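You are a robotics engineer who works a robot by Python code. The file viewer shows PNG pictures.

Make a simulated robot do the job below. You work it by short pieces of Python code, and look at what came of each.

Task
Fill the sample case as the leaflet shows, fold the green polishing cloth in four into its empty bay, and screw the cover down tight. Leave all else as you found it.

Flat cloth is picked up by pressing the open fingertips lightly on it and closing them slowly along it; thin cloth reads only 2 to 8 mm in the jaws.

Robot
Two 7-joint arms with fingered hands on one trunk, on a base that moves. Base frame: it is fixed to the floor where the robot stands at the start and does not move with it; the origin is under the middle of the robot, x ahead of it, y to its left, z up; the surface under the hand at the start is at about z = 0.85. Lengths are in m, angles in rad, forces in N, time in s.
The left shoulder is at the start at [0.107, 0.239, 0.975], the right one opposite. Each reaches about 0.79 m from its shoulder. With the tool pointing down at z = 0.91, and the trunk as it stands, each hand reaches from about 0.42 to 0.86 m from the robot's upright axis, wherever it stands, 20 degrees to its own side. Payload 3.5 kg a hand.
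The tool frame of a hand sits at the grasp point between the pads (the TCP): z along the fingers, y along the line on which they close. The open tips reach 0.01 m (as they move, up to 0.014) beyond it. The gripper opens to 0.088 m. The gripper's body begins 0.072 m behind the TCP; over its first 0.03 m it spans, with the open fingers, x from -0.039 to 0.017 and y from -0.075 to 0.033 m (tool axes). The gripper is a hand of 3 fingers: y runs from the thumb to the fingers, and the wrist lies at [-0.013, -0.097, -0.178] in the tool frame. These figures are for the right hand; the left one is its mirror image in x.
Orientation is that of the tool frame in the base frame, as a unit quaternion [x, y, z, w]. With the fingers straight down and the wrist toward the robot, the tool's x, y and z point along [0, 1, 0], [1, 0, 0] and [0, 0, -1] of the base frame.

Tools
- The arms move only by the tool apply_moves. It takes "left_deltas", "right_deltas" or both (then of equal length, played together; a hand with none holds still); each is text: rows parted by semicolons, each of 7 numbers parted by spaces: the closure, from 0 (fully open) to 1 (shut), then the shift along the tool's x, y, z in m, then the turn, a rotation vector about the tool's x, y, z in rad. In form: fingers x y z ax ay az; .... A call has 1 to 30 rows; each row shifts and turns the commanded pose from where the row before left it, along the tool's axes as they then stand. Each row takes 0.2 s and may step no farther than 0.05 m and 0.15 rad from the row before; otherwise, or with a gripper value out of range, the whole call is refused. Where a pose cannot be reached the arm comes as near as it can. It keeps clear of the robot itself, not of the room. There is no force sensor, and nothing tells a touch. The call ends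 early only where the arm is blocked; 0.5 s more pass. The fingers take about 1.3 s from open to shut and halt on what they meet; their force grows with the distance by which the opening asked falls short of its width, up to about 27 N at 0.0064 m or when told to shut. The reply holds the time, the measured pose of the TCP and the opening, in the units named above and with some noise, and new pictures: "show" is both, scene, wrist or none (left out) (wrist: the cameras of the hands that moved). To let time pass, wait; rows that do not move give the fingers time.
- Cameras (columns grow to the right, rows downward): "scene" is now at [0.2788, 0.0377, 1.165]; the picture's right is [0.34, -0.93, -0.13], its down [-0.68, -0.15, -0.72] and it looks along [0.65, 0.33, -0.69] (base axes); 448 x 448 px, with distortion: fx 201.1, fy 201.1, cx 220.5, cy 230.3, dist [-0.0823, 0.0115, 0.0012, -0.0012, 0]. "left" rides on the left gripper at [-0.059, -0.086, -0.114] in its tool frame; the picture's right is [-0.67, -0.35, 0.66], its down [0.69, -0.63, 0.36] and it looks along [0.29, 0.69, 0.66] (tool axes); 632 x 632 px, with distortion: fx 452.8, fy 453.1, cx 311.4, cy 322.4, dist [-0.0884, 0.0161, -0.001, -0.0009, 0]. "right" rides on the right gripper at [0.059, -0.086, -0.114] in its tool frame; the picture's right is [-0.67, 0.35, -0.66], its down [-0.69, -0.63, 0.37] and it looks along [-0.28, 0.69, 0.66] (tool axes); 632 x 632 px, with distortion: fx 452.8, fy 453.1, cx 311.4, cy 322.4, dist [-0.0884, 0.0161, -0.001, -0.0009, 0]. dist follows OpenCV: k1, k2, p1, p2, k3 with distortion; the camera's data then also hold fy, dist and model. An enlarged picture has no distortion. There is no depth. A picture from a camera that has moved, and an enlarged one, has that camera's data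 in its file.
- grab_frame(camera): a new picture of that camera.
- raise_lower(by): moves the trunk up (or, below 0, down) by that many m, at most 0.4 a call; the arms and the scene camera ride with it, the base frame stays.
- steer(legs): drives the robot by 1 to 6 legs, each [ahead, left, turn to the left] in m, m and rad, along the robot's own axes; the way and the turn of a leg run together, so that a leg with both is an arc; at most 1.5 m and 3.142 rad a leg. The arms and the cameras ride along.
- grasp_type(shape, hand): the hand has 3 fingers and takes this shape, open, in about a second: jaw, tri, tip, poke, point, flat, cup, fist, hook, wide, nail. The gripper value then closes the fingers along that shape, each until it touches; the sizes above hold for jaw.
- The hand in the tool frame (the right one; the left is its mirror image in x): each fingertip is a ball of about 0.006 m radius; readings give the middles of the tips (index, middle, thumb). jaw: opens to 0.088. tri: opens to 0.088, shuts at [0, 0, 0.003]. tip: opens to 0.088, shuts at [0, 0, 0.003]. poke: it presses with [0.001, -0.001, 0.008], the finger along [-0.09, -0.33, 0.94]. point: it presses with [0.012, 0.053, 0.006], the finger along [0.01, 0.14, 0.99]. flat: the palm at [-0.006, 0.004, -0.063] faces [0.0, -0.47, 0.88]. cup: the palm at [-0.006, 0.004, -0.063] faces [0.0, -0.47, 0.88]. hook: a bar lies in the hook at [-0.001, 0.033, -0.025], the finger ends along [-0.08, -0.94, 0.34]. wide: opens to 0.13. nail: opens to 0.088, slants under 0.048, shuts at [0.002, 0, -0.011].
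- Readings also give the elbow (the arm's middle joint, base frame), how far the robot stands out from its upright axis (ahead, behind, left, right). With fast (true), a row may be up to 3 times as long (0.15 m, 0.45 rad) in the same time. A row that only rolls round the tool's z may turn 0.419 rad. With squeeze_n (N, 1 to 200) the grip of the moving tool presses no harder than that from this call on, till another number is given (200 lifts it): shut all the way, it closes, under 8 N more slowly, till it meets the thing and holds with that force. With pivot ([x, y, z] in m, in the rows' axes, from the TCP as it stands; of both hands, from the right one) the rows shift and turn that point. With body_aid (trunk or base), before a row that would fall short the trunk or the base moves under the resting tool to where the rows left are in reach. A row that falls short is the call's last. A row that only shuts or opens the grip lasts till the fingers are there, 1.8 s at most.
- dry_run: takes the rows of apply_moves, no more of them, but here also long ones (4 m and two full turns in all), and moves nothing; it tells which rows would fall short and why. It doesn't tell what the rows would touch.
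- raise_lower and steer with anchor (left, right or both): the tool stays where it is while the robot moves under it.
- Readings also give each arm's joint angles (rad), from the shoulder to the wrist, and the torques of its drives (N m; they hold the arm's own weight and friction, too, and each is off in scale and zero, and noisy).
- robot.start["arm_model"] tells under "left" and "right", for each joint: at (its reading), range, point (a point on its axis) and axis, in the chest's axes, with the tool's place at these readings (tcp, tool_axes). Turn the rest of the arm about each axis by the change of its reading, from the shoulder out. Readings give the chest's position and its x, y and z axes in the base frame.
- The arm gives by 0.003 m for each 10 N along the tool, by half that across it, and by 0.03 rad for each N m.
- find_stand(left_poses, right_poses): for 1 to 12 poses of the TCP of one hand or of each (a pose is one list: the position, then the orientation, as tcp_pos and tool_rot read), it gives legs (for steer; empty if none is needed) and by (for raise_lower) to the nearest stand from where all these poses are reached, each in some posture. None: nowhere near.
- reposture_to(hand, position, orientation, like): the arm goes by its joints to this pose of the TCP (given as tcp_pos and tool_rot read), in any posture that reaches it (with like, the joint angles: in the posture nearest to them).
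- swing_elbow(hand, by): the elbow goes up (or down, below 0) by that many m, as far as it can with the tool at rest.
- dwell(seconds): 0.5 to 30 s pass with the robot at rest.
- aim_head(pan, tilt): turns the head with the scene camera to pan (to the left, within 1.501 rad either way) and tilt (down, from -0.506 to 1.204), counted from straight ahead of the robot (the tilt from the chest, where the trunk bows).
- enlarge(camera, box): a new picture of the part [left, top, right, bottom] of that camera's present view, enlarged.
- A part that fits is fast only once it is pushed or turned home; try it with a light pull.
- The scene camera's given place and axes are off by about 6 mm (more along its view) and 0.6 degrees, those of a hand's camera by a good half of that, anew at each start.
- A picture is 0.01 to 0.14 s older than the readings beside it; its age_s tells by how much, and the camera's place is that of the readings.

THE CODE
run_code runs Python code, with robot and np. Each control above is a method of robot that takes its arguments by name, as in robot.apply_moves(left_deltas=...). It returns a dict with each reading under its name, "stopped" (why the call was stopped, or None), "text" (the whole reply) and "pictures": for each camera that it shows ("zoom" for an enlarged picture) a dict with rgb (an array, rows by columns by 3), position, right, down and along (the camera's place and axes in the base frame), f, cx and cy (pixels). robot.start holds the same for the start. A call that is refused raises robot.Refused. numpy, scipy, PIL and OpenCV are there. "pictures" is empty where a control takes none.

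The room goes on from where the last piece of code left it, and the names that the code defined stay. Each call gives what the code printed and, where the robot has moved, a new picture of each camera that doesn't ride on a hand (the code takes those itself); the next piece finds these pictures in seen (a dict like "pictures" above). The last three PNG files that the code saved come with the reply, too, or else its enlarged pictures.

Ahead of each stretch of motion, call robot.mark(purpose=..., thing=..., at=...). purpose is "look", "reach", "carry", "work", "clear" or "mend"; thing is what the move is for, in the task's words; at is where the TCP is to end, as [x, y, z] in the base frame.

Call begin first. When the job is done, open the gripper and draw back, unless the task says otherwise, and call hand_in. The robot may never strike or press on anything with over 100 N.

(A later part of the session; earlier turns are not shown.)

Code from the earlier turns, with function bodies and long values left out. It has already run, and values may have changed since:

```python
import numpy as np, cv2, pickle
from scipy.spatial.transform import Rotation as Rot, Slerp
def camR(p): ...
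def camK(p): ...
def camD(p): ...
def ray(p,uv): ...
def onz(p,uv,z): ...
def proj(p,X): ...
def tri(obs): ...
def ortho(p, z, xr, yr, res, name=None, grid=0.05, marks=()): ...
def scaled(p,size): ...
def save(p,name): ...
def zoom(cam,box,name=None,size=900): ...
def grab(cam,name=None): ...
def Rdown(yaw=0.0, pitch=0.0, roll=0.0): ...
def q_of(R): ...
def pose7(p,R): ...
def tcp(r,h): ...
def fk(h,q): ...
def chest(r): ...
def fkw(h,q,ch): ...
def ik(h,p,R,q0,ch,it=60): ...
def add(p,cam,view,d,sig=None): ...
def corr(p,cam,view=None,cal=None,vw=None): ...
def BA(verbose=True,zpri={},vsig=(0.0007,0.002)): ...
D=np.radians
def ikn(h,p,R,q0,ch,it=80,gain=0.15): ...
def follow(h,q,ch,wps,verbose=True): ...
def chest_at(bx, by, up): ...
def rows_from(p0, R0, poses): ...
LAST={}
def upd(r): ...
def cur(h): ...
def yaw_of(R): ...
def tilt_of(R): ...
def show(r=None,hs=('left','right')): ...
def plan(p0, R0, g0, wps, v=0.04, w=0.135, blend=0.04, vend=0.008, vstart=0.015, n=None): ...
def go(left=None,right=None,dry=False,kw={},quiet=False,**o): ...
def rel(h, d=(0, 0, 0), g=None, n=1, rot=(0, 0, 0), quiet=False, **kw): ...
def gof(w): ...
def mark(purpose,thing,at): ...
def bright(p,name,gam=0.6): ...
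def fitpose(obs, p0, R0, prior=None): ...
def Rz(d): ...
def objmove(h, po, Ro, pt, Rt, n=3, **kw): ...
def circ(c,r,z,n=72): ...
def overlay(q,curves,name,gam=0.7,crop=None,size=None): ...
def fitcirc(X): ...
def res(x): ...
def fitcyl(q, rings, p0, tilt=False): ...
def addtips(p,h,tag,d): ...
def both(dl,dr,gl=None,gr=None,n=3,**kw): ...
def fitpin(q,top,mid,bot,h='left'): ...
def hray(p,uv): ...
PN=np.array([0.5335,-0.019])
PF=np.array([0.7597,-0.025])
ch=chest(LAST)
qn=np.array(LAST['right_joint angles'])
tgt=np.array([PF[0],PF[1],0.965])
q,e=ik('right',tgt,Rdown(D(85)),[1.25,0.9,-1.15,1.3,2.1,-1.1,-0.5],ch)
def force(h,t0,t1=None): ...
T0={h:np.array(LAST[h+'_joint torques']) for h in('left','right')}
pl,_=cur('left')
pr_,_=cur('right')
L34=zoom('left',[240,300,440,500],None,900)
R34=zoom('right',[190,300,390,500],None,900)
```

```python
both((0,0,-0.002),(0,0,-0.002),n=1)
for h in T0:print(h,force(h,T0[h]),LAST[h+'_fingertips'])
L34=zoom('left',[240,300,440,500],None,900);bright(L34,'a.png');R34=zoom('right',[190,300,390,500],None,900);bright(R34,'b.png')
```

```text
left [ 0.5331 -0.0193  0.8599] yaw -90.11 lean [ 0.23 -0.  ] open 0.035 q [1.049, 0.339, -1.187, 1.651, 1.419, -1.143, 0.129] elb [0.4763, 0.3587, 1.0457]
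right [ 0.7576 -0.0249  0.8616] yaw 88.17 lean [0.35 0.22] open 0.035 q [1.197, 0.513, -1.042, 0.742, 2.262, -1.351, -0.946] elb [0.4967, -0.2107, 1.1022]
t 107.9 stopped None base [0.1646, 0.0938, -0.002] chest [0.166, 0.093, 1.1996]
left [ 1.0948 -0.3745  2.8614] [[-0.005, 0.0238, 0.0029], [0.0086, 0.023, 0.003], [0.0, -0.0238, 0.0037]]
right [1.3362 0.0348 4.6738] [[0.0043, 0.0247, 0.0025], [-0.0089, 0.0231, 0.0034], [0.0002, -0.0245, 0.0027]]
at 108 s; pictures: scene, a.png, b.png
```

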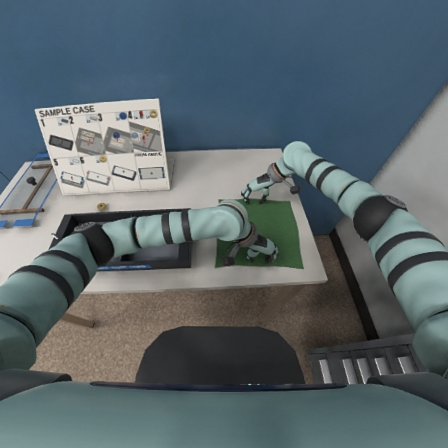

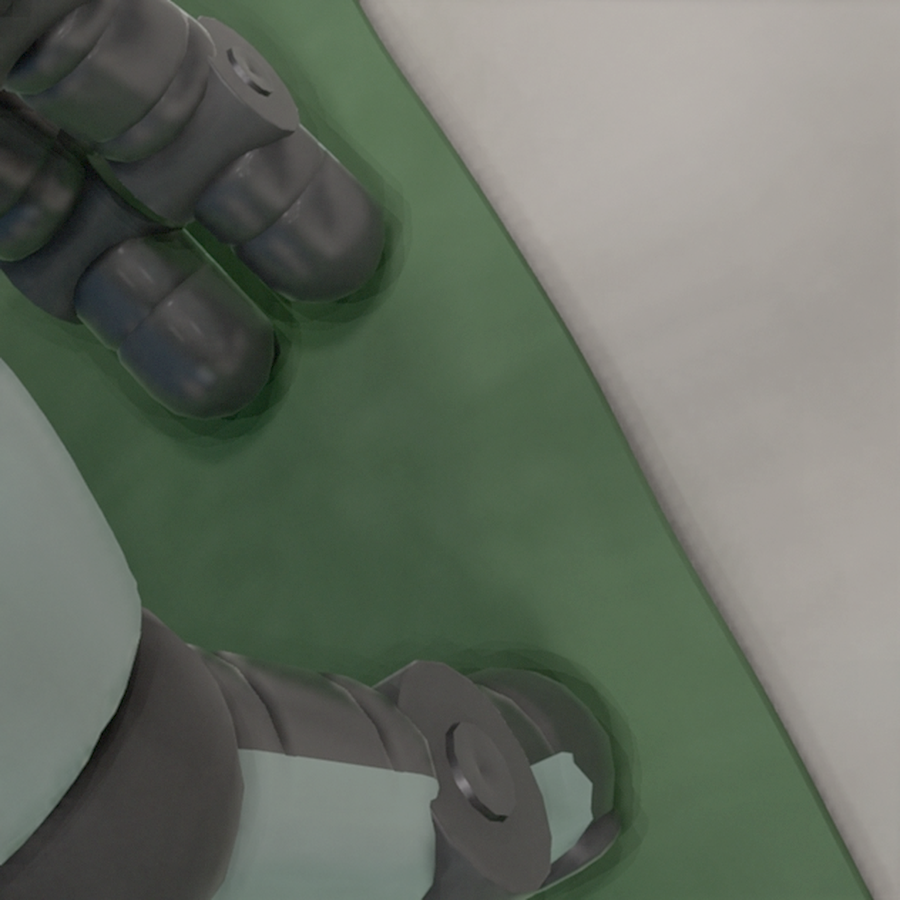

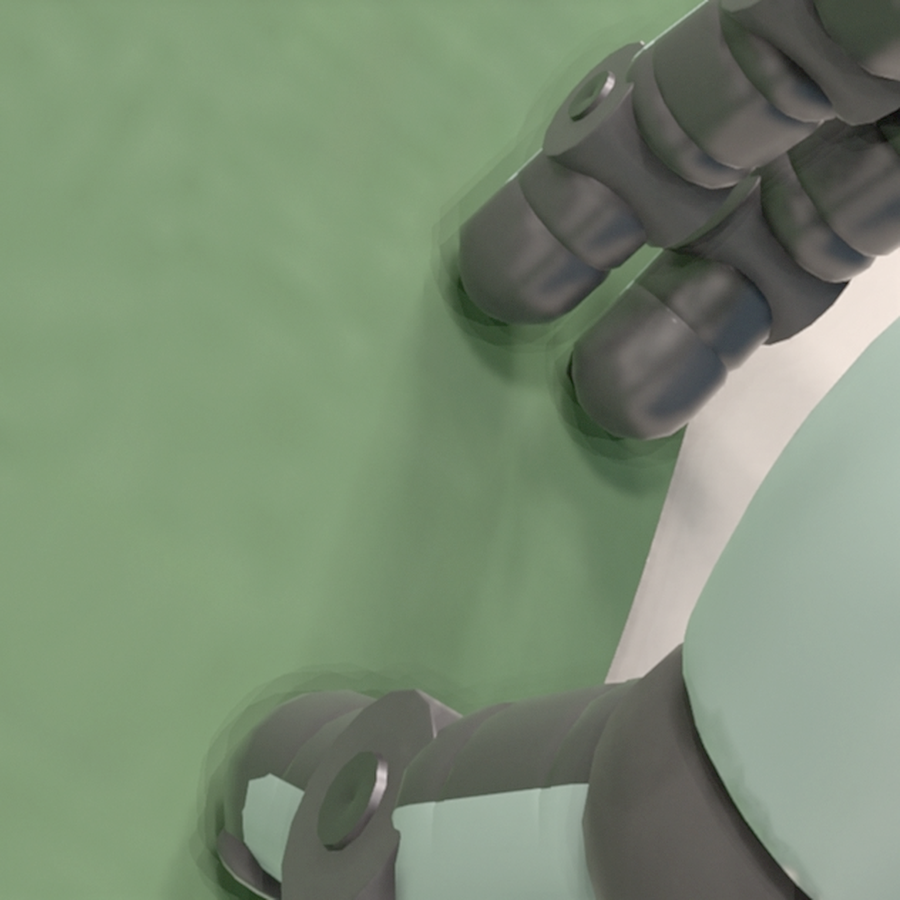

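```python
mark('work','green polishing cloth',cur('left')[0])
both((0,0,0),(0,0,0),1,1,n=10,squeeze_n=15)
for h in T0:print(h,force(h,T0[h]),LAST[h+'_fingertips'])
L34=zoom('left',[220,280,460,520],None,900);bright(L34,'a.png');R34=zoom('right',[170,280,410,520],None,900);bright(R34,'b.png')
S34=zoom('scene',[195,165,325,295],None,1000);bright(S34,'c.png',0.75)
```

```text
left [ 0.5335 -0.0193  0.8597] yaw -90.11 lean [ 0.23 -0.  ] open 0.007 q [1.049, 0.339, -1.187, 1.651, 1.421, -1.143, 0.129] elb [0.4753, 0.3575, 1.0439]
right [ 0.7579 -0.0248  0.8591] yaw 88.05 lean [0.23 0.23] open 0.0057 q [1.197, 0.515, -1.042, 0.742, 2.262, -1.351, -0.946] elb [0.4967, -0.2107, 1.1022]
t 110.8 stopped None base [0.1646, 0.0938, -0.002] chest [0.1665, 0.0929, 1.1995]
left [ 1.5817 -0.1059  2.7785] [[-0.0063, 0.0085, 0.0026], [0.0087, 0.0073, 0.0025], [-0.0008, -0.0019, 0.0003]]
right [ 0.1819 -0.315   2.931 ] [[0.0047, 0.0068, 0.0018], [-0.0103, 0.0054, 0.0024], [0.0007, -0.0029, -0.0002]]
at 111 s; pictures: scene, a.png, b.png, c.png
```

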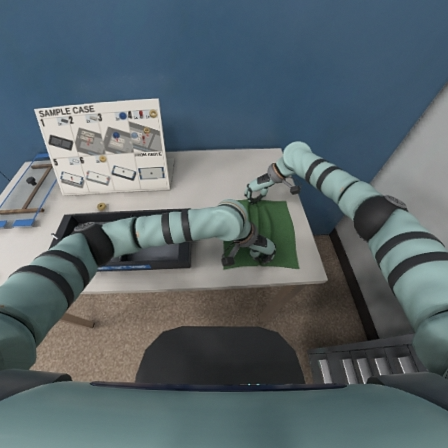

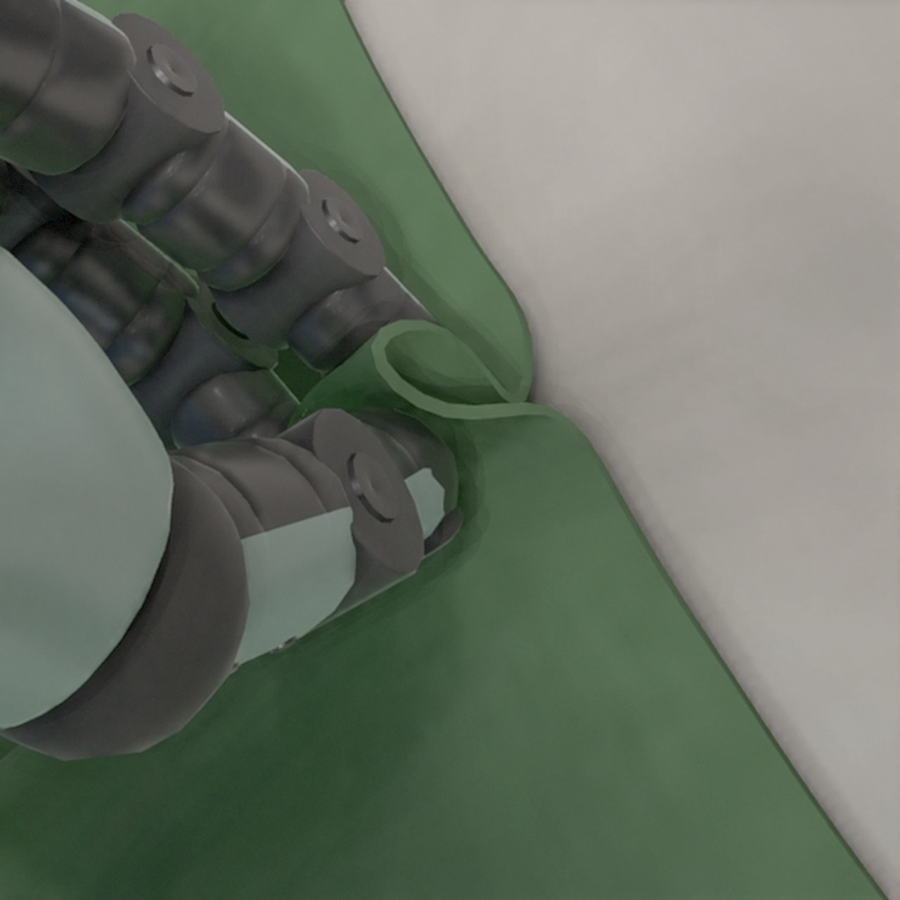

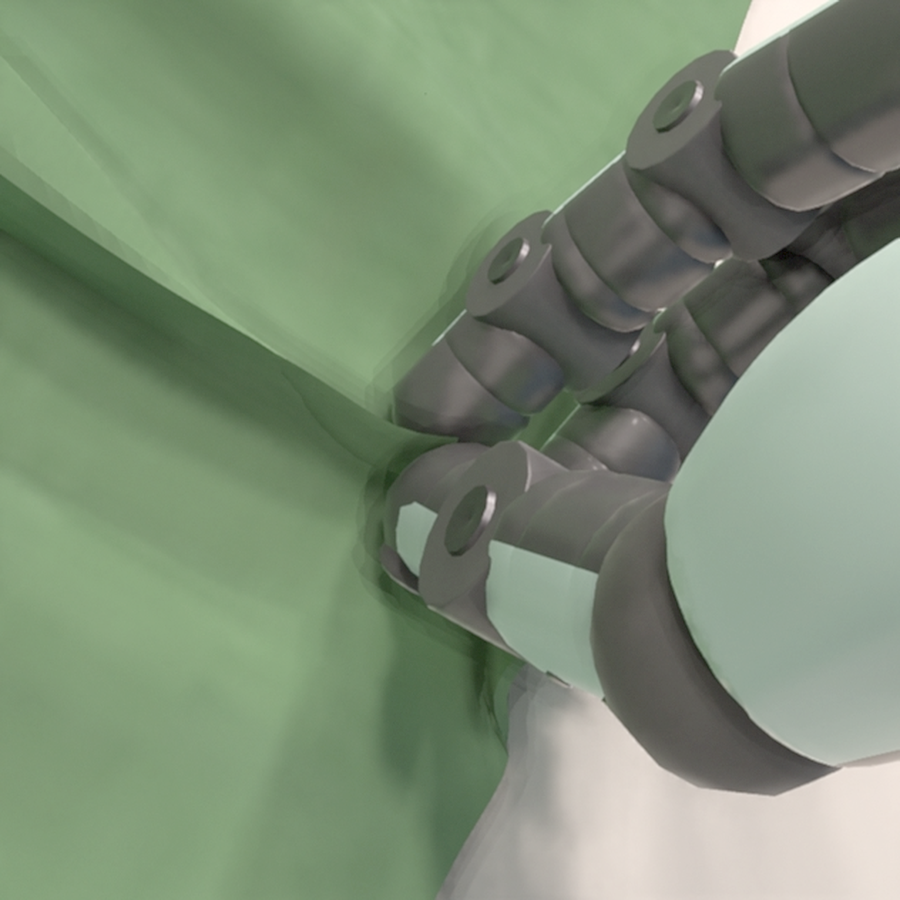

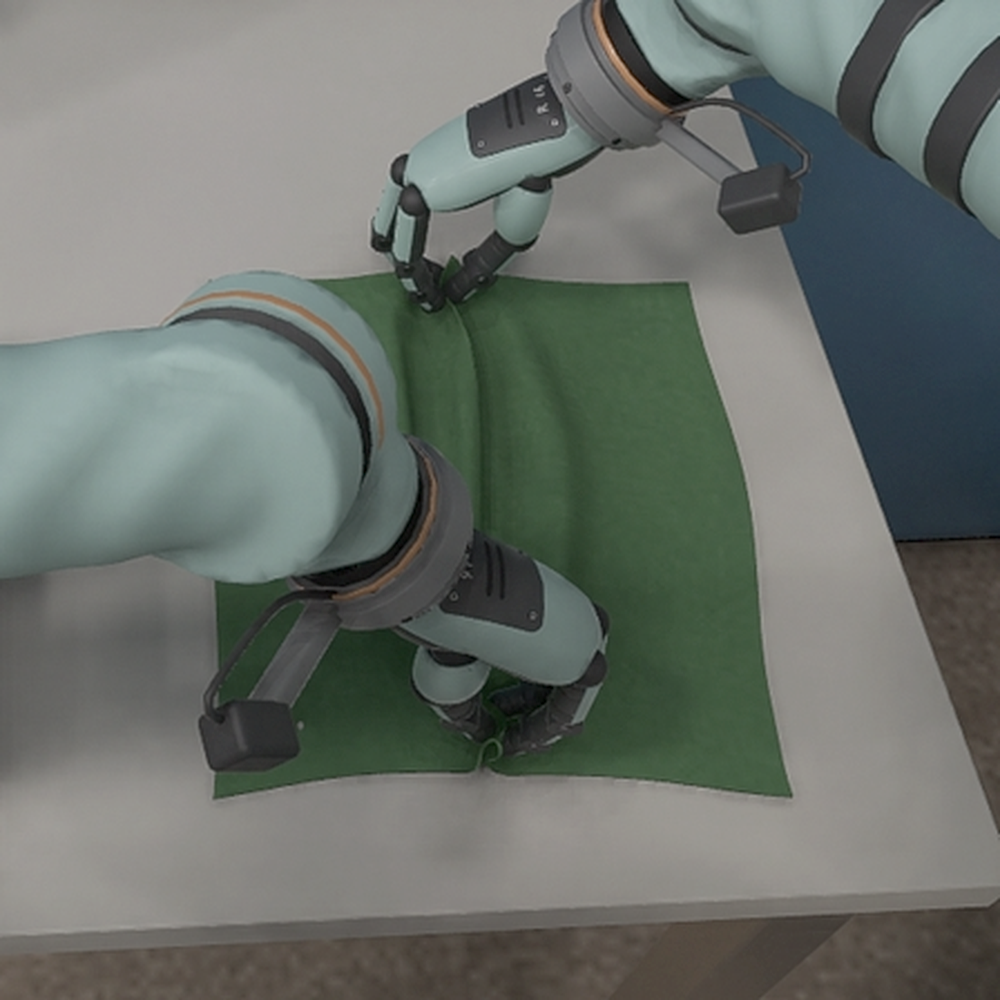

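```python
pl,Rl=cur('left');pr_,Rr=cur('right')
mark('work','green polishing cloth',pl+[0,0,0.125])
go(left=[(1,pl+[0,0,0.125],Rl)],right=[(1,pr_+[0,0,0.125],Rr)],v=0.015,vstart=0.005,vend=0.006)
L35=grab('left');bright(L35,'a.png');R35=grab('right');bright(R35,'b.png')
S35=zoom('scene',[185,135,345,295],None,1000);bright(S35,'c.png',0.75)
```

```text
left [ 0.5342 -0.0179  0.9842] yaw -90.11 lean [0.23 0.11] open 0.0065 q [1.283, 0.417, -1.08, 1.805, 1.662, -1.321, 0.347] elb [0.5085, 0.3614, 1.1158]
right [ 0.7567 -0.0257  0.9849] yaw 88.05 lean [0.23 0.23] open 0.0037 q [1.347, 0.695, -1.051, 1.007, 2.358, -1.471, -0.66] elb [0.5024, -0.2458, 1.1654]
t 113.3 stopped None base [0.1646, 0.0938, -0.002] chest [0.1667, 0.0927, 1.2006]
at 114 s; pictures: scene, a.png, b.png, c.png
```

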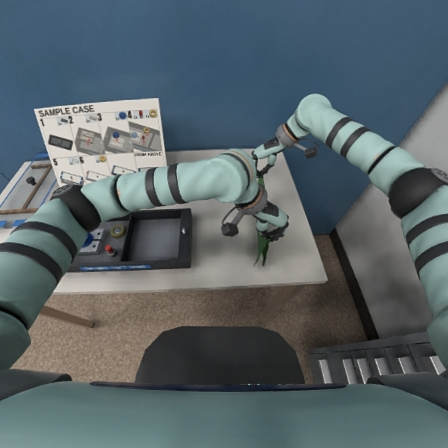

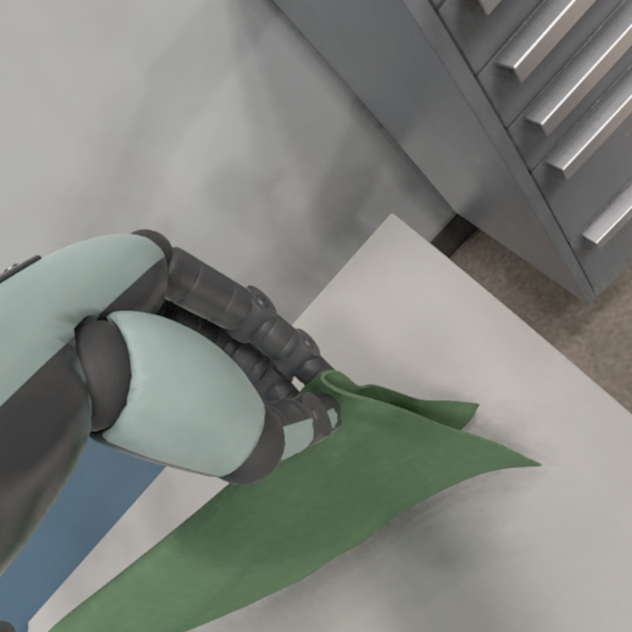

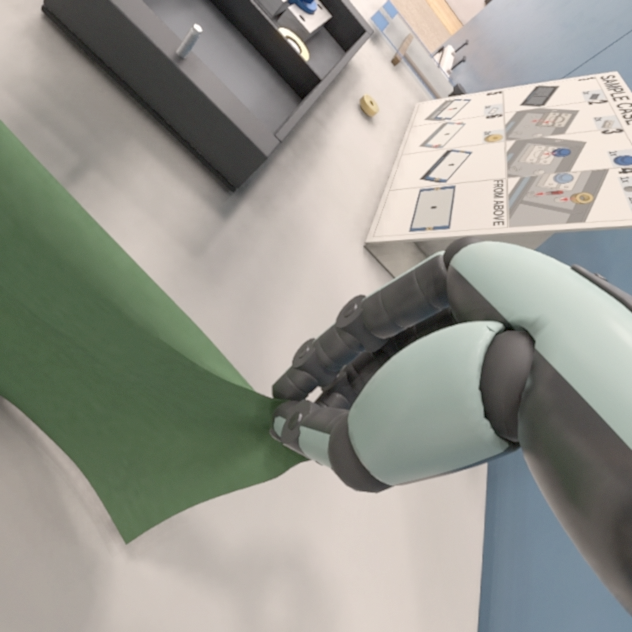

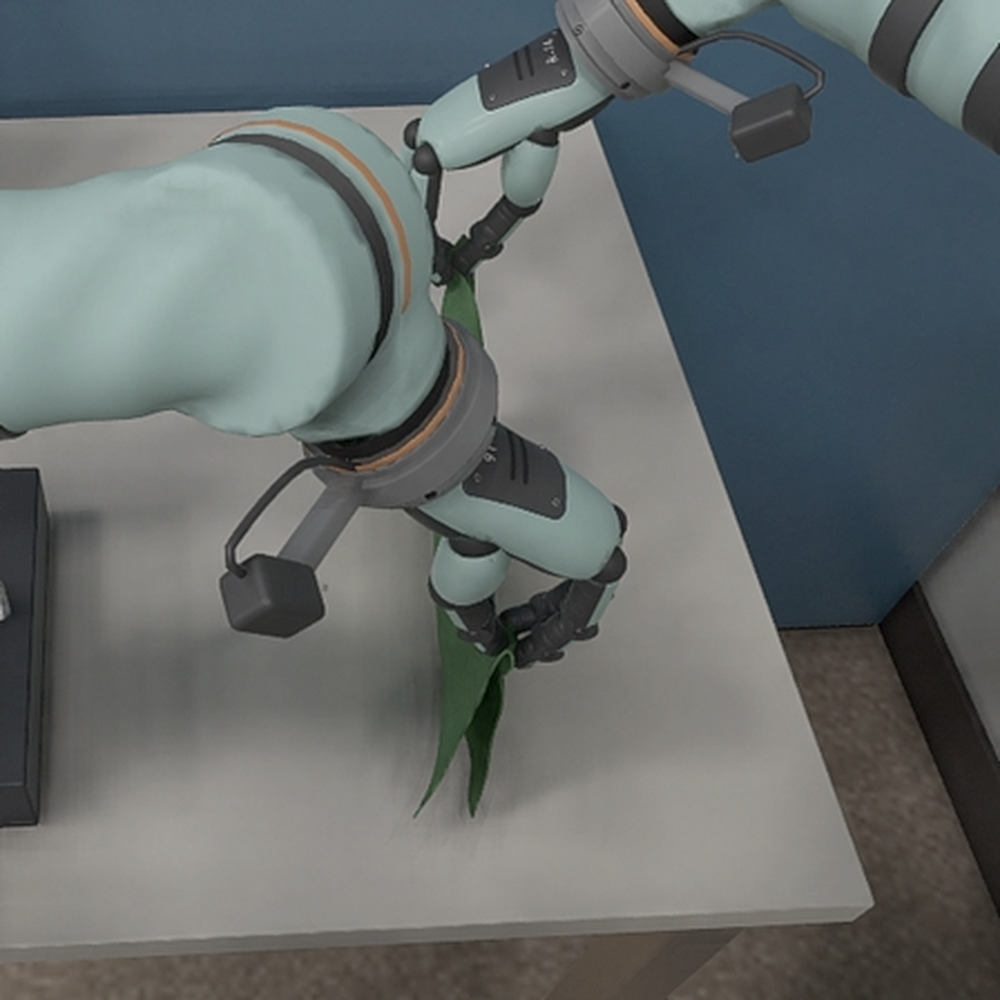

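```python
qs,ql,qr=corr(S35,'scene'),corr(L35,'left'),corr(R35,'right')
print(tri([(qs,(415,817)),(ql,(540,464))]),tri([(qs,(473,817)),(ql,(478,404))]))
for z in(0.855,0.865):print(onz(qr,(128,543),z),onz(ql,(300,580),z))
pl,Rl=cur('left');pr_,Rr=cur('right')
path=[(-0.045,0.0),(-0.005,-0.014),(0.035,-0.04),(0.105,-0.115)]
```

```text
(array([0.5061, 0.0028, 0.8754]), [0.0008, 0.0008]) (array([ 0.5049, -0.0261,  0.8894]), [0.0056, 0.0056])
[ 0.7752 -0.0598  0.855 ] [ 0.6724 -0.0303  0.855 ]
[ 0.772  -0.0618  0.865 ] [ 0.6642 -0.0264  0.865 ]
at 114 s; pictures: none, as the robot has not moved
```

```python
path=[(-0.047,0.003),(-0.005,-0.016),(0.04,-0.045),(0.108,-0.114)]
mark('work','green polishing cloth',pl+[0,0.108,-0.114])
go(left=[(1,pl+[0,a,b],Rl) for a,b in path],right=[(1,pr_+[0,a,b],Rr) for a,b in path],v=0.014,vstart=0.006,vend=0.006,blend=0.015)
L36=grab('left');bright(L36,'a.png');R36=grab('right');bright(R36,'b.png')
S36=zoom('scene',[180,155,320,295],None,1000);bright(S36,'c.png',0.75)
```

```text
left [0.5348 0.0888 0.8696] yaw -90.11 lean [ 0.23 -0.  ] open 0.0061 q [0.934, 0.656, -1.103, 1.904, 1.534, -1.164, 0.019] elb [0.452, 0.4587, 1.0544]
right [0.7572 0.0834 0.8677] yaw 88.05 lean [0.23 0.23] open 0.0037 q [1.304, 0.278, -1.08, 0.595, 2.194, -1.271, -0.867] elb [0.5105, -0.1318, 1.1132]
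t 118.7 stopped None base [0.1646, 0.0938, -0.002] chest [0.1658, 0.095, 1.2008]
at 119 s; pictures: scene, a.png, b.png, c.png
```

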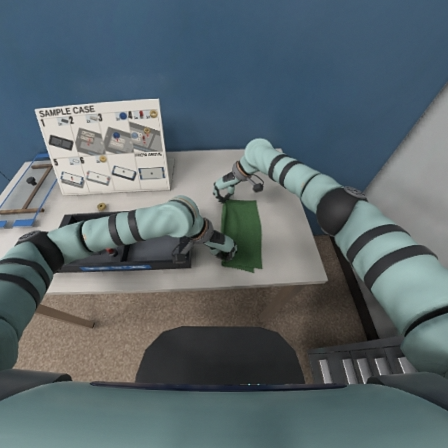

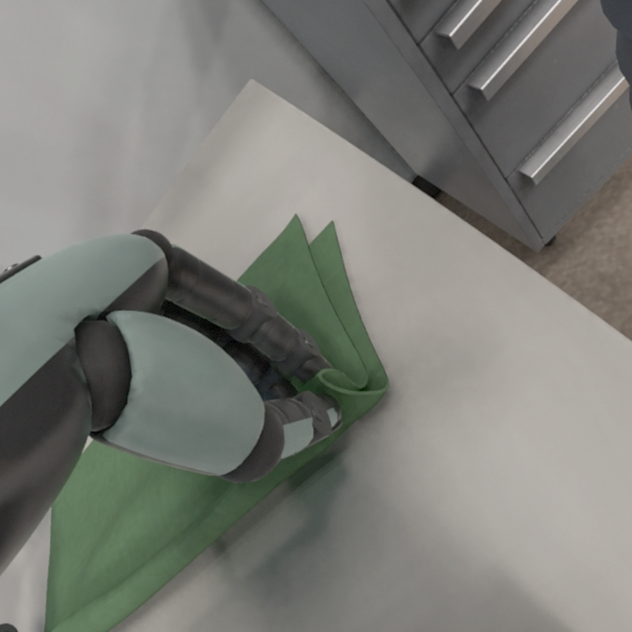

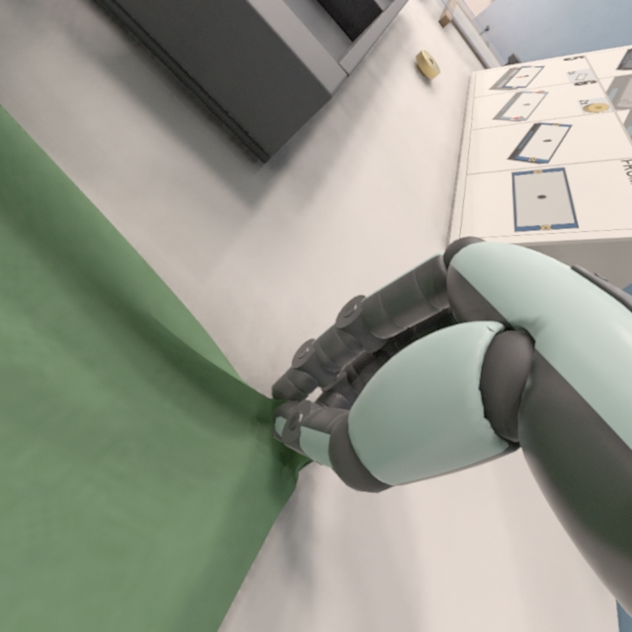

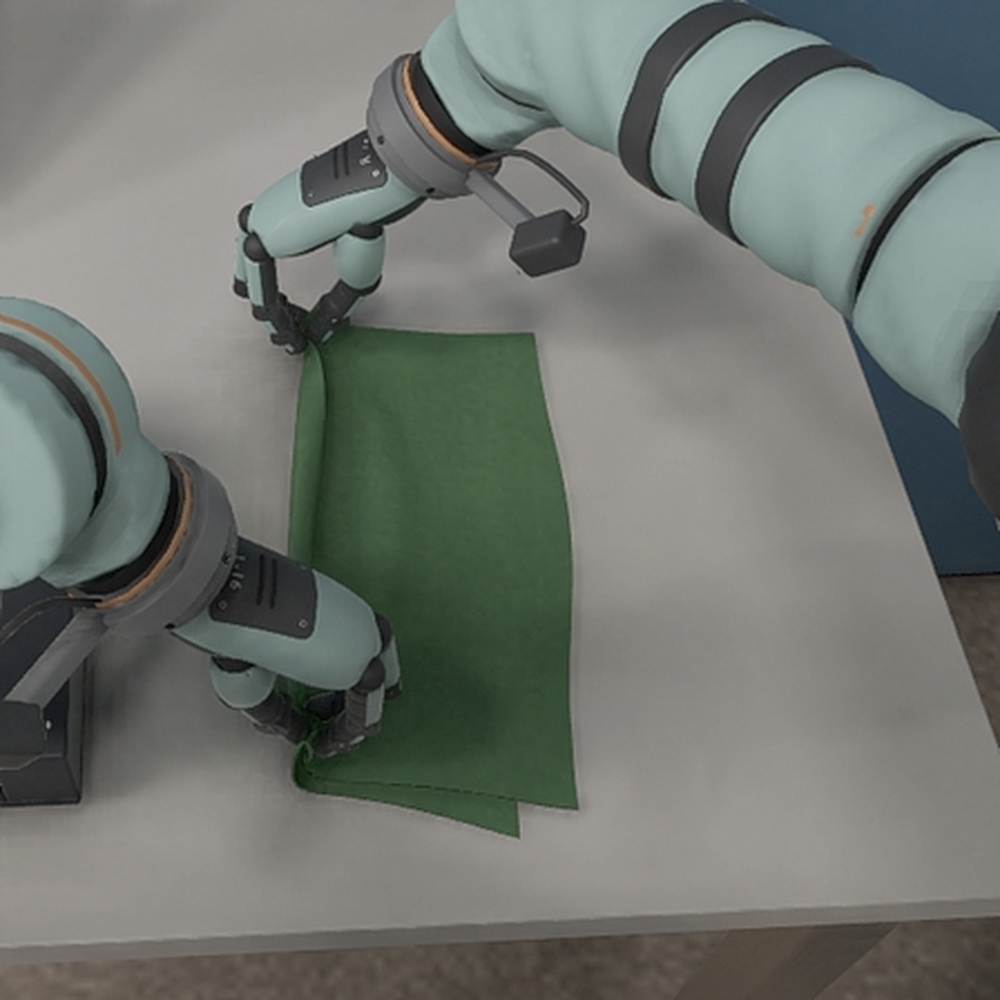

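```python
q=corr(S34,'scene')
for n,uv in dict(NL=(215,798),NR=(792,797),FR=(689,283),loopfoot=(487,770)).items():print(n,onz(q,uv,0.854))
q=corr(S36,'scene')
for n,uv in dict(topN=(579,809),botN=(520,837),topF=(534,334),topM=(572,560),creaseN=(297,780),creaseM=(290,500)).items():print(n,onz(q,uv,0.855))
pl,Rl=cur('left');pr_,Rr=cur('right')
def tiltx(a):return Rot.from_rotvec([D(a),0,0]).as_matrix()   # a>0: fingers lean toward +y
path=[(-0.02,0.06,10),(-0.06,0.112,25),(-0.10,0.102,35),(-0.14,0.075,40),(-0.20,0.008,40)]
WLm=[(1,pl+[0,a,b],tiltx(t)@Rl) for a,b,t in path];WRm=[(1,pr_+[0,a,b],tiltx(t)@Rr) for a,b,t in path]
print(WLm[-1][2][:,2])
go(left=WLm,right=WRm,v=0.016,vstart=0.006,vend=0.006,blend=0.02,dry=True)
```

```text
NL [0.5063 0.0858 0.854 ]
NR [ 0.5072 -0.135   0.854 ]
FR [ 0.7684 -0.1422  0.854 ]
loopfoot [ 0.5181 -0.0196  0.854 ]
topN [ 0.5084 -0.0262  0.855 ]
botN [ 0.4962 -0.0008  0.855 ]
topF [ 0.769  -0.0322  0.855 ]
topM [ 0.6305 -0.0367  0.855 ]
creaseN [0.521  0.0902 0.855 ]
creaseM [0.6641 0.0935 0.855 ]
[ 0.004   0.6428 -0.766 ]
20 rows
left hand would fall short: row 15, 16, 17, 18, 19 (row 15: the arm would meet the other arm; short by 0.005 m and 0.0 rad; no clear posture reaches the last pose from here; it does with the base 0.0 m ahead and -0.1 to the left and the trunk moved by -0.15; with body_aid the robot looks for a place from which the rows are in reach)
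right hand would fall short: row 16, 17, 18, 19, 20 (row 16: the arm is stretched; short by 0.013 m and 0.0 rad; the last pose is in reach with the trunk moved by -0.15 m; with body_aid the robot looks for a place from which the rows are in reach)
left fingertips at the last pose, as now bent (base frame): [[0.528, -0.118, 0.87], [0.543, -0.116, 0.873], [0.533, -0.111, 0.88]]
right fingertips at the last pose, as now bent (base frame): [[0.752, -0.111, 0.88], [0.767, -0.112, 0.88], [0.758, -0.119, 0.876]]
at 122 s; pictures: scene
```

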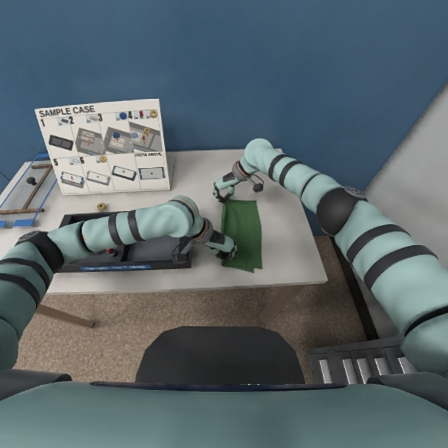

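```python
for T,dx in((35,-0.02),(28,-0.02),(22,-0.02)):
    path=[(0.3,0.0,0.06,0.2),(0.6,-0.003,0.118,0.5),(1,-0.042,0.10,0.8),(1,-0.085,0.072,1),(1,-0.155,0.006,1)]
    WLm=[(1,pl+[dx*f,a,b],tiltx(T*t)@Rl) for f,a,b,t in path];WRm=[(1,pr_+[dx*f,a,b+0.002],tiltx(T*t)@Rr) for f,a,b,t in path]
    go(left=WLm,right=WRm,v=0.016,vstart=0.006,vend=0.006,blend=0.02,dry=True)
```

```text
20 rows
every row is in reach
left fingertips at the last pose, as now bent (base frame): [[0.508, -0.073, 0.869], [0.523, -0.071, 0.871], [0.513, -0.066, 0.877]]
right fingertips at the last pose, as now bent (base frame): [[0.732, -0.065, 0.88], [0.747, -0.067, 0.88], [0.738, -0.074, 0.876]]
20 rows
every row is in reach
left fingertips at the last pose, as now bent (base frame): [[0.508, -0.074, 0.87], [0.523, -0.072, 0.872], [0.513, -0.066, 0.878]]
right fingertips at the last pose, as now bent (base frame): [[0.732, -0.065, 0.878], [0.747, -0.067, 0.879], [0.738, -0.074, 0.876]]
20 rows
every row is in reach
left fingertips at the last pose, as now bent (base frame): [[0.508, -0.075, 0.87], [0.523, -0.072, 0.872], [0.513, -0.066, 0.877]]
right fingertips at the last pose, as now bent (base frame): [[0.732, -0.065, 0.878], [0.747, -0.067, 0.878], [0.738, -0.075, 0.876]]
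at 124 s; pictures: scene
```

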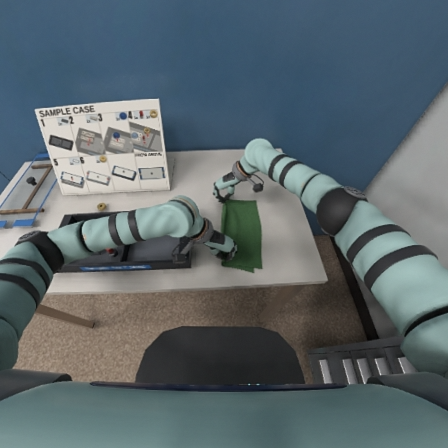

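```python
T,dx=35,-0.016
path=[(0.3,0.0,0.06,0.2),(0.6,-0.003,0.118,0.5),(1,-0.042,0.10,0.8),(1,-0.085,0.072,1),(1,-0.155,0.006,1)]
WLm=[(1,pl+[dx*f,a,b],tiltx(T*t)@Rl) for f,a,b,t in path];WRm=[(1,pr_+[dx*f,a,b+0.002],tiltx(T*t)@Rr) for f,a,b,t in path]
mark('mend','green polishing cloth',WLm[-1][1])
go(left=WLm,right=WRm,v=0.014,vstart=0.006,vend=0.006,blend=0.015)
L37=grab('left');bright(L37,'a.png');R37=grab('right');bright(R37,'b.png')
S37=zoom('scene',[195,155,335,295],None,1000);bright(S37,'c.png',0.75)
```

```text
left [ 0.5166 -0.0685  0.8783] yaw -90.13 lean [ 0.03 33.  ] open 0.005 q [1.599, -0.115, -1.524, 1.082, 1.95, -1.517, 0.393] elb [0.4845, 0.1852, 1.1562]
right [ 0.7442 -0.0735  0.8774] yaw 87.42 lean [ 0.19 33.09] open 0.0037 q [1.075, 0.419, -0.283, 0.269, 2.487, -1.902, -1.255] elb [0.4871, -0.2045, 1.0765]
t 129.4 stopped None base [0.1646, 0.0938, -0.002] chest [0.1664, 0.0928, 1.1993]
at 130 s; pictures: scene, a.png, b.png, c.png
```

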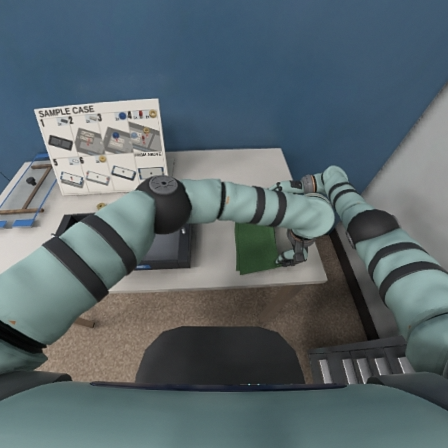

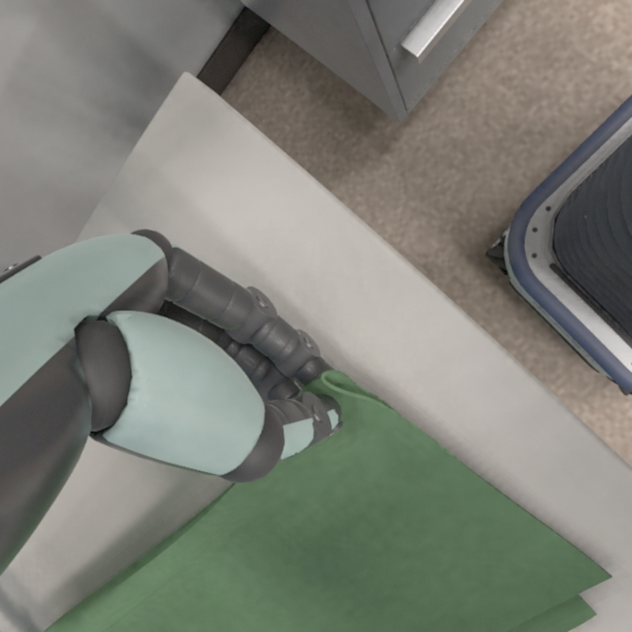

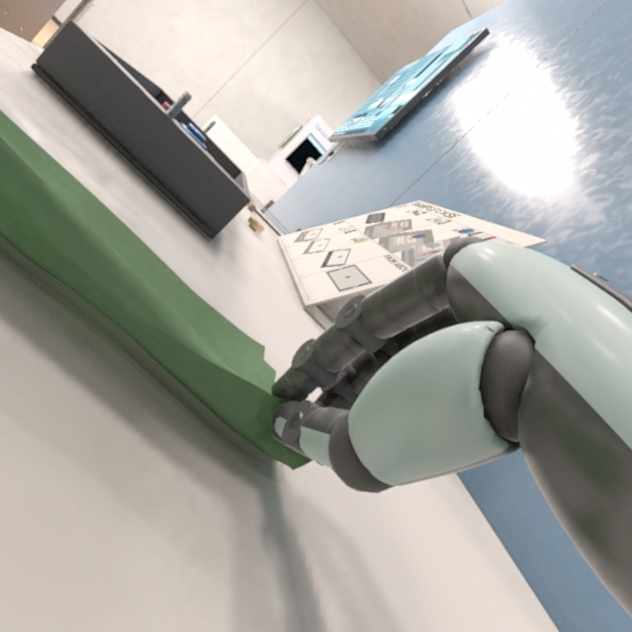

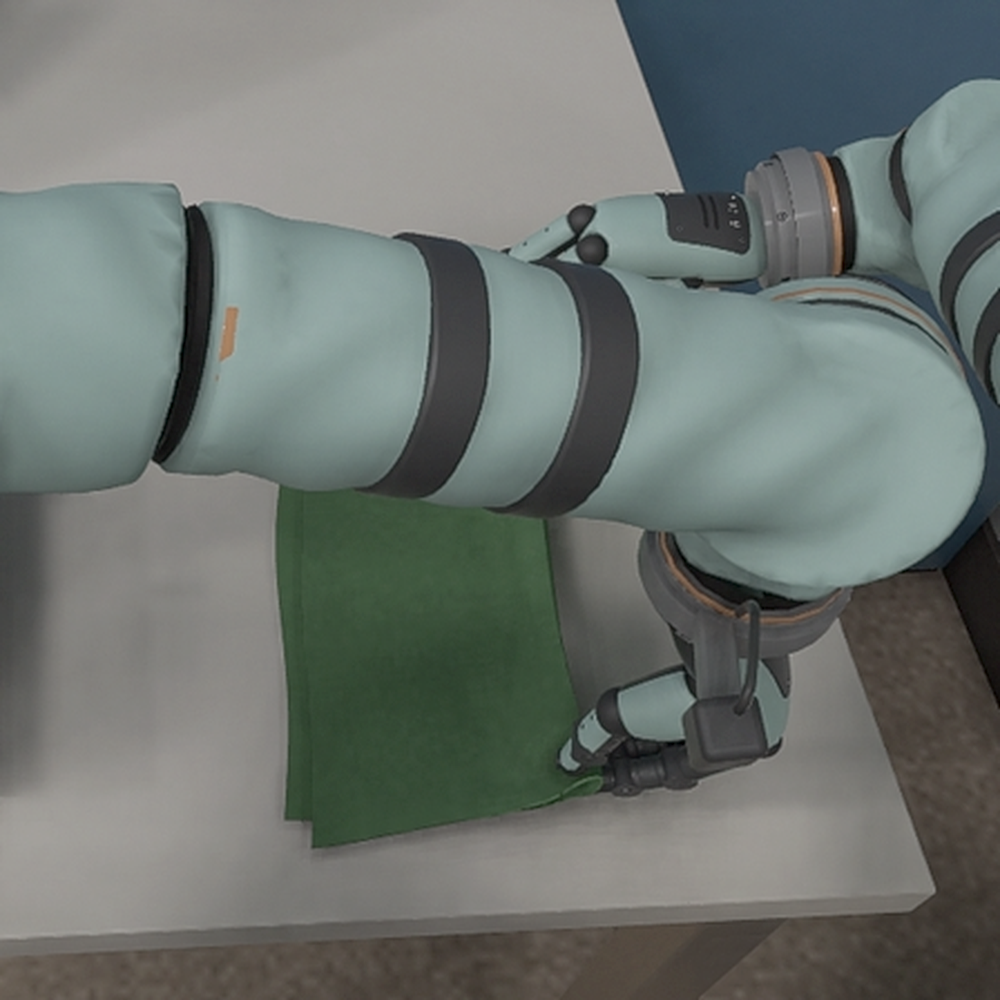

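```python
pl,Rl=cur('left');pr_,Rr=cur('right')
mark('clear','green polishing cloth',pl+Rl@[0,0,-0.04])
both((0,0,0),(0,0,0),0.72,0.72,n=2)
WLm=[(0.7,pl+Rl@[0,0,-0.03]+[0,0,0.015],tiltx(-8)@Rl),(0.6,(0.56,0.04,0.955),Rdown(D(-60))),(0.55,(0.628,0.085,0.93),Rdown(D(-30)))]
WRm=[(0.7,pr_+Rr@[0,0,-0.03]+[0,0,0.015],tiltx(-8)@Rr),(0.6,(0.70,-0.12,0.955),Rdown(D(60))),(0.55,(0.628,-0.095,0.93),Rdown(D(30)))]
go(left=WLm,right=WRm,dry=True)
```

```text
left [ 0.5176 -0.0675  0.8768] yaw -90.27 lean [ 0.07 33.  ] open 0.0251 q [1.597, -0.112, -1.525, 1.087, 1.946, -1.515, 0.394] elb [0.4846, 0.1846, 1.1595]
right [ 0.7443 -0.0738  0.8773] yaw 87.38 lean [ 0.08 33.09] open 0.0235 q [1.075, 0.419, -0.283, 0.267, 2.487, -1.901, -1.257] elb [0.4871, -0.2045, 1.0765]
t 131.8 stopped None base [0.1646, 0.0938, -0.002] chest [0.1664, 0.0927, 1.1993]
14 rows
every row is in reach
left fingertips at the last pose, as now bent (base frame): [[0.64, 0.073, 0.927], [0.648, 0.086, 0.927], [0.611, 0.095, 0.928]]
right fingertips at the last pose, as now bent (base frame): [[0.639, -0.08, 0.928], [0.646, -0.092, 0.927], [0.609, -0.103, 0.928]]
at 132 s; pictures: scene
```

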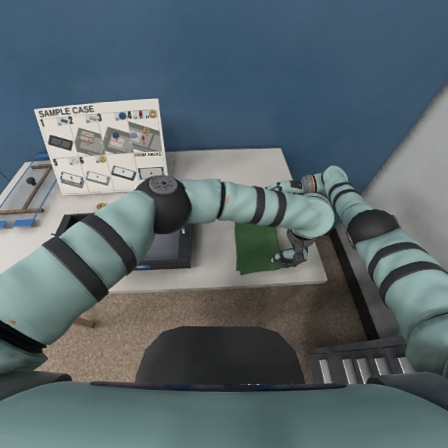

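```python
mark('reach','green polishing cloth',(0.628,0.04,0.864))
go(left=WLm,right=WRm,v=0.035,vstart=0.008)
L38=grab('left');bright(L38,'a.png');R38=grab('right');bright(R38,'b.png')
S38=zoom('scene',[190,160,320,290],None,1000);bright(S38,'c.png',0.75)
```

```text
left [0.6275 0.0864 0.9304] yaw -30.00 lean [ 0.11 -0.2 ] open 0.0387 q [1.37, 0.684, -1.405, 1.922, 1.11, -1.304, 1.562] elb [0.5042, 0.428, 1.16]
right [ 0.6246 -0.0942  0.9315] yaw 30.00 lean [ 0.1  -0.06] open 0.0376 q [0.609, 0.967, -0.576, 2.101, 1.271, -1.44, 0.867] elb [0.3637, -0.367, 1.056]
t 135.0 stopped None base [0.1646, 0.0938, -0.002] chest [0.1653, 0.0937, 1.1986]
at 135 s; pictures: scene, a.png, b.png, c.png
```

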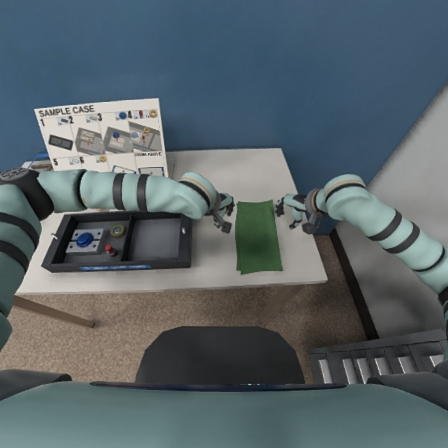

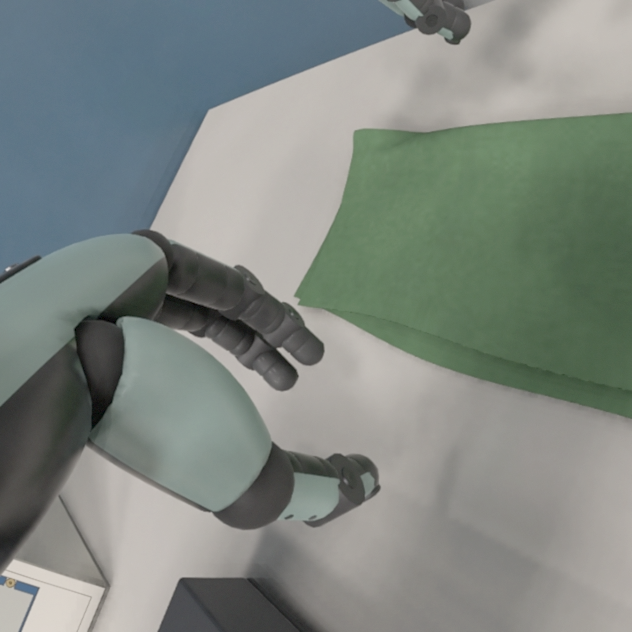

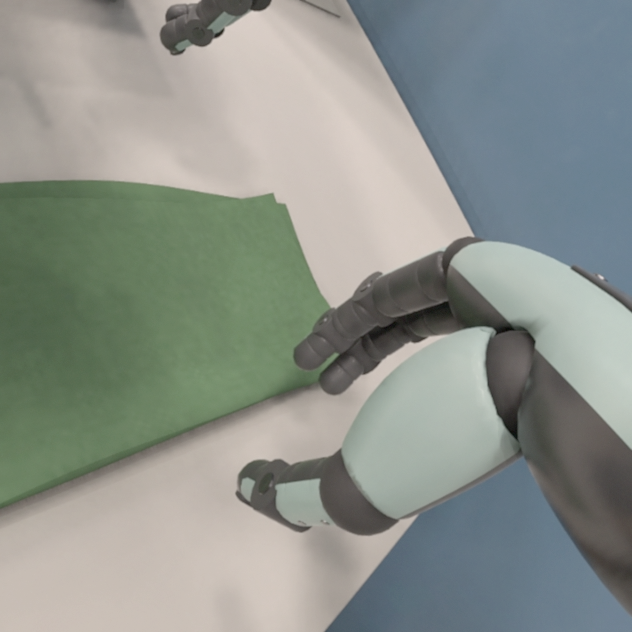

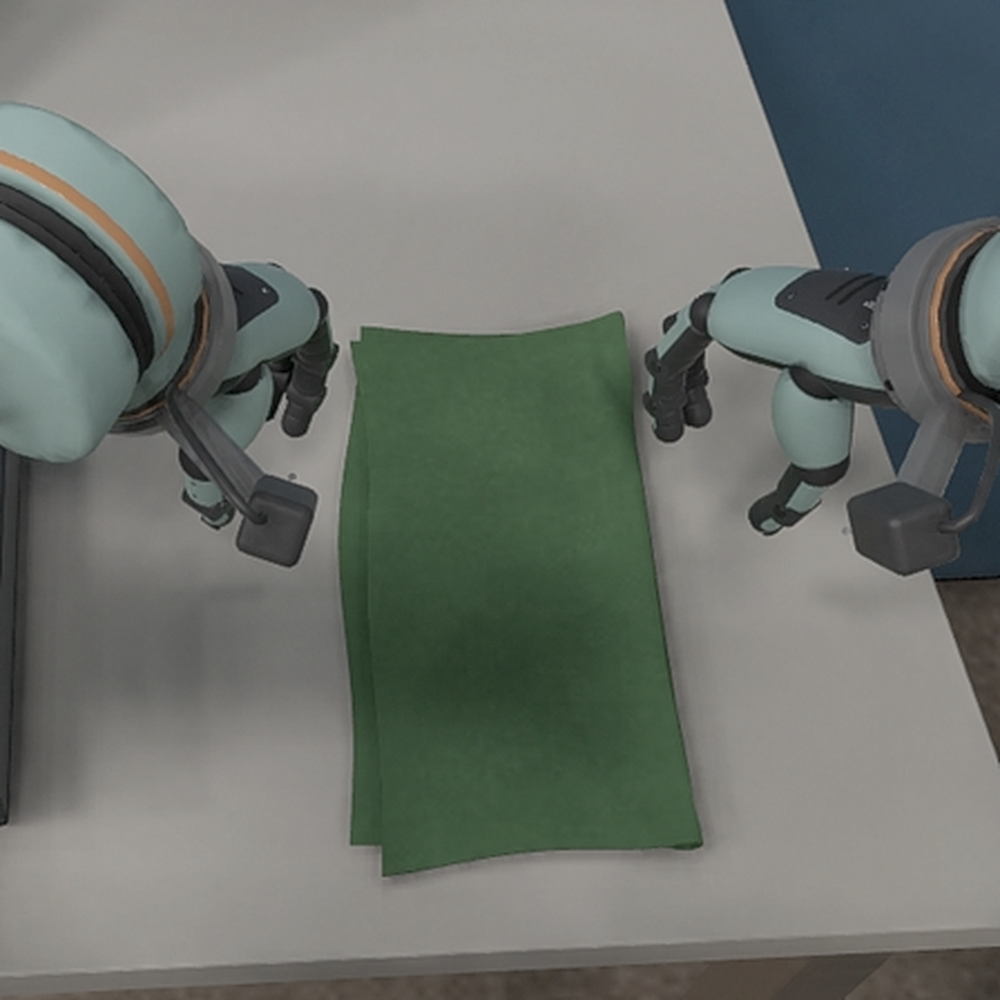

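```python
q=corr(S38,'scene')
M={n:onz(q,uv,z) for n,(uv,z) in dict(topN=((384,877),.855),botN=((351,845),.853),topF=((351,341),.855),botF=((361,326),.853),crN=((703,845),.858),crF=((622,312),.862),topM=((368,560),.855),botM=((339,555),.853),crM=((654,555),.857),nearM=((550,851),.855),farM=((480,335),.855)).items()}
for n in M:print(n,M[n])
ortho(q,0.855,(0.46,0.80),(-0.14,0.14),0.0004,'a.png',grid=0.02)
```

```text
topN [0.4899 0.0366 0.855 ]
botN [0.5034 0.0484 0.853 ]
topF [0.7547 0.0385 0.855 ]
botF [0.7659 0.0332 0.853 ]
crN [ 0.5016 -0.0841  0.858 ]
crF [ 0.7666 -0.0896  0.862 ]
topM [0.6315 0.0361 0.855 ]
botM [0.6354 0.0483 0.853 ]
crM [ 0.6329 -0.0857  0.857 ]
nearM [ 0.5003 -0.0268  0.855 ]
farM [ 0.7585 -0.0228  0.855 ]
at 135 s; pictures: a.png
```

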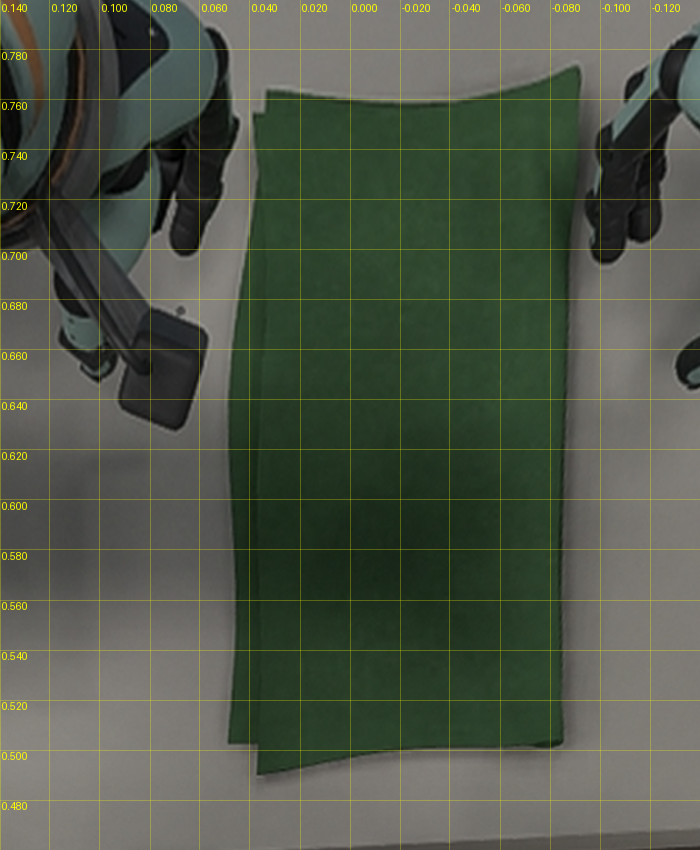

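```python
def Rh(h,yaw,roll,pitch):
    # wrists lean outward by roll, fingers lean ahead by pitch
    s=1 if h=='left' else -1
    return Rdown(D(-s*yaw),D(pitch),D(-s*roll))
print(Rh('left',12,10,2)[:,2],Rh('right',12,10,2)[:,2])
for yw,ro in((12,10),(15,12),(18,12)):
    Rl2,Rr2=Rh('left',yw,ro,2),Rh('right',yw,ro,2)
    print('cams',np.array([0.637,0.026,0.864])+Rl2@[-0.059,-0.086,-0.114],np.array([0.638,-0.069,0.864])+Rr2@[0.059,-0.086,-0.114])
    go(left=[(0.6,(0.637,0.026,0.876),Rl2),(0.6,(0.637,0.026,0.862),Rl2)],right=[(0.6,(0.638,-0.069,0.876),Rr2),(0.6,(0.638,-0.069,0.862),Rr2)],dry=True)
```

```text
[-0.0025 -0.177  -0.9842] [-0.0025  0.177  -0.9842]
cams [0.5408 0.0073 0.9834] [ 0.5418 -0.0503  0.9834]
6 rows
every row is in reach
left fingertips at the last pose, as now bent (base frame): [[0.66, 0.015, 0.86], [0.663, 0.029, 0.858], [0.611, 0.03, 0.859]]
right fingertips at the last pose, as now bent (base frame): [[0.663, -0.057, 0.859], [0.667, -0.071, 0.857], [0.614, -0.073, 0.859]]
cams [0.541  0.0165 0.9847] [ 0.542  -0.0595  0.9847]
6 rows
every row is in reach
left fingertips at the last pose, as now bent (base frame): [[0.659, 0.014, 0.861], [0.663, 0.028, 0.858], [0.612, 0.032, 0.859]]
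right fingertips at the last pose, as now bent (base frame): [[0.662, -0.056, 0.859], [0.667, -0.069, 0.857], [0.614, -0.074, 0.858]]
cams [0.5406 0.0215 0.9847] [ 0.5416 -0.0645  0.9847]
6 rows
every row is in reach
left fingertips at the last pose, as now bent (base frame): [[0.659, 0.013, 0.861], [0.664, 0.027, 0.857], [0.612, 0.033, 0.859]]
right fingertips at the last pose, as now bent (base frame): [[0.661, -0.055, 0.859], [0.667, -0.068, 0.857], [0.615, -0.076, 0.859]]
at 135 s; pictures: scene
```

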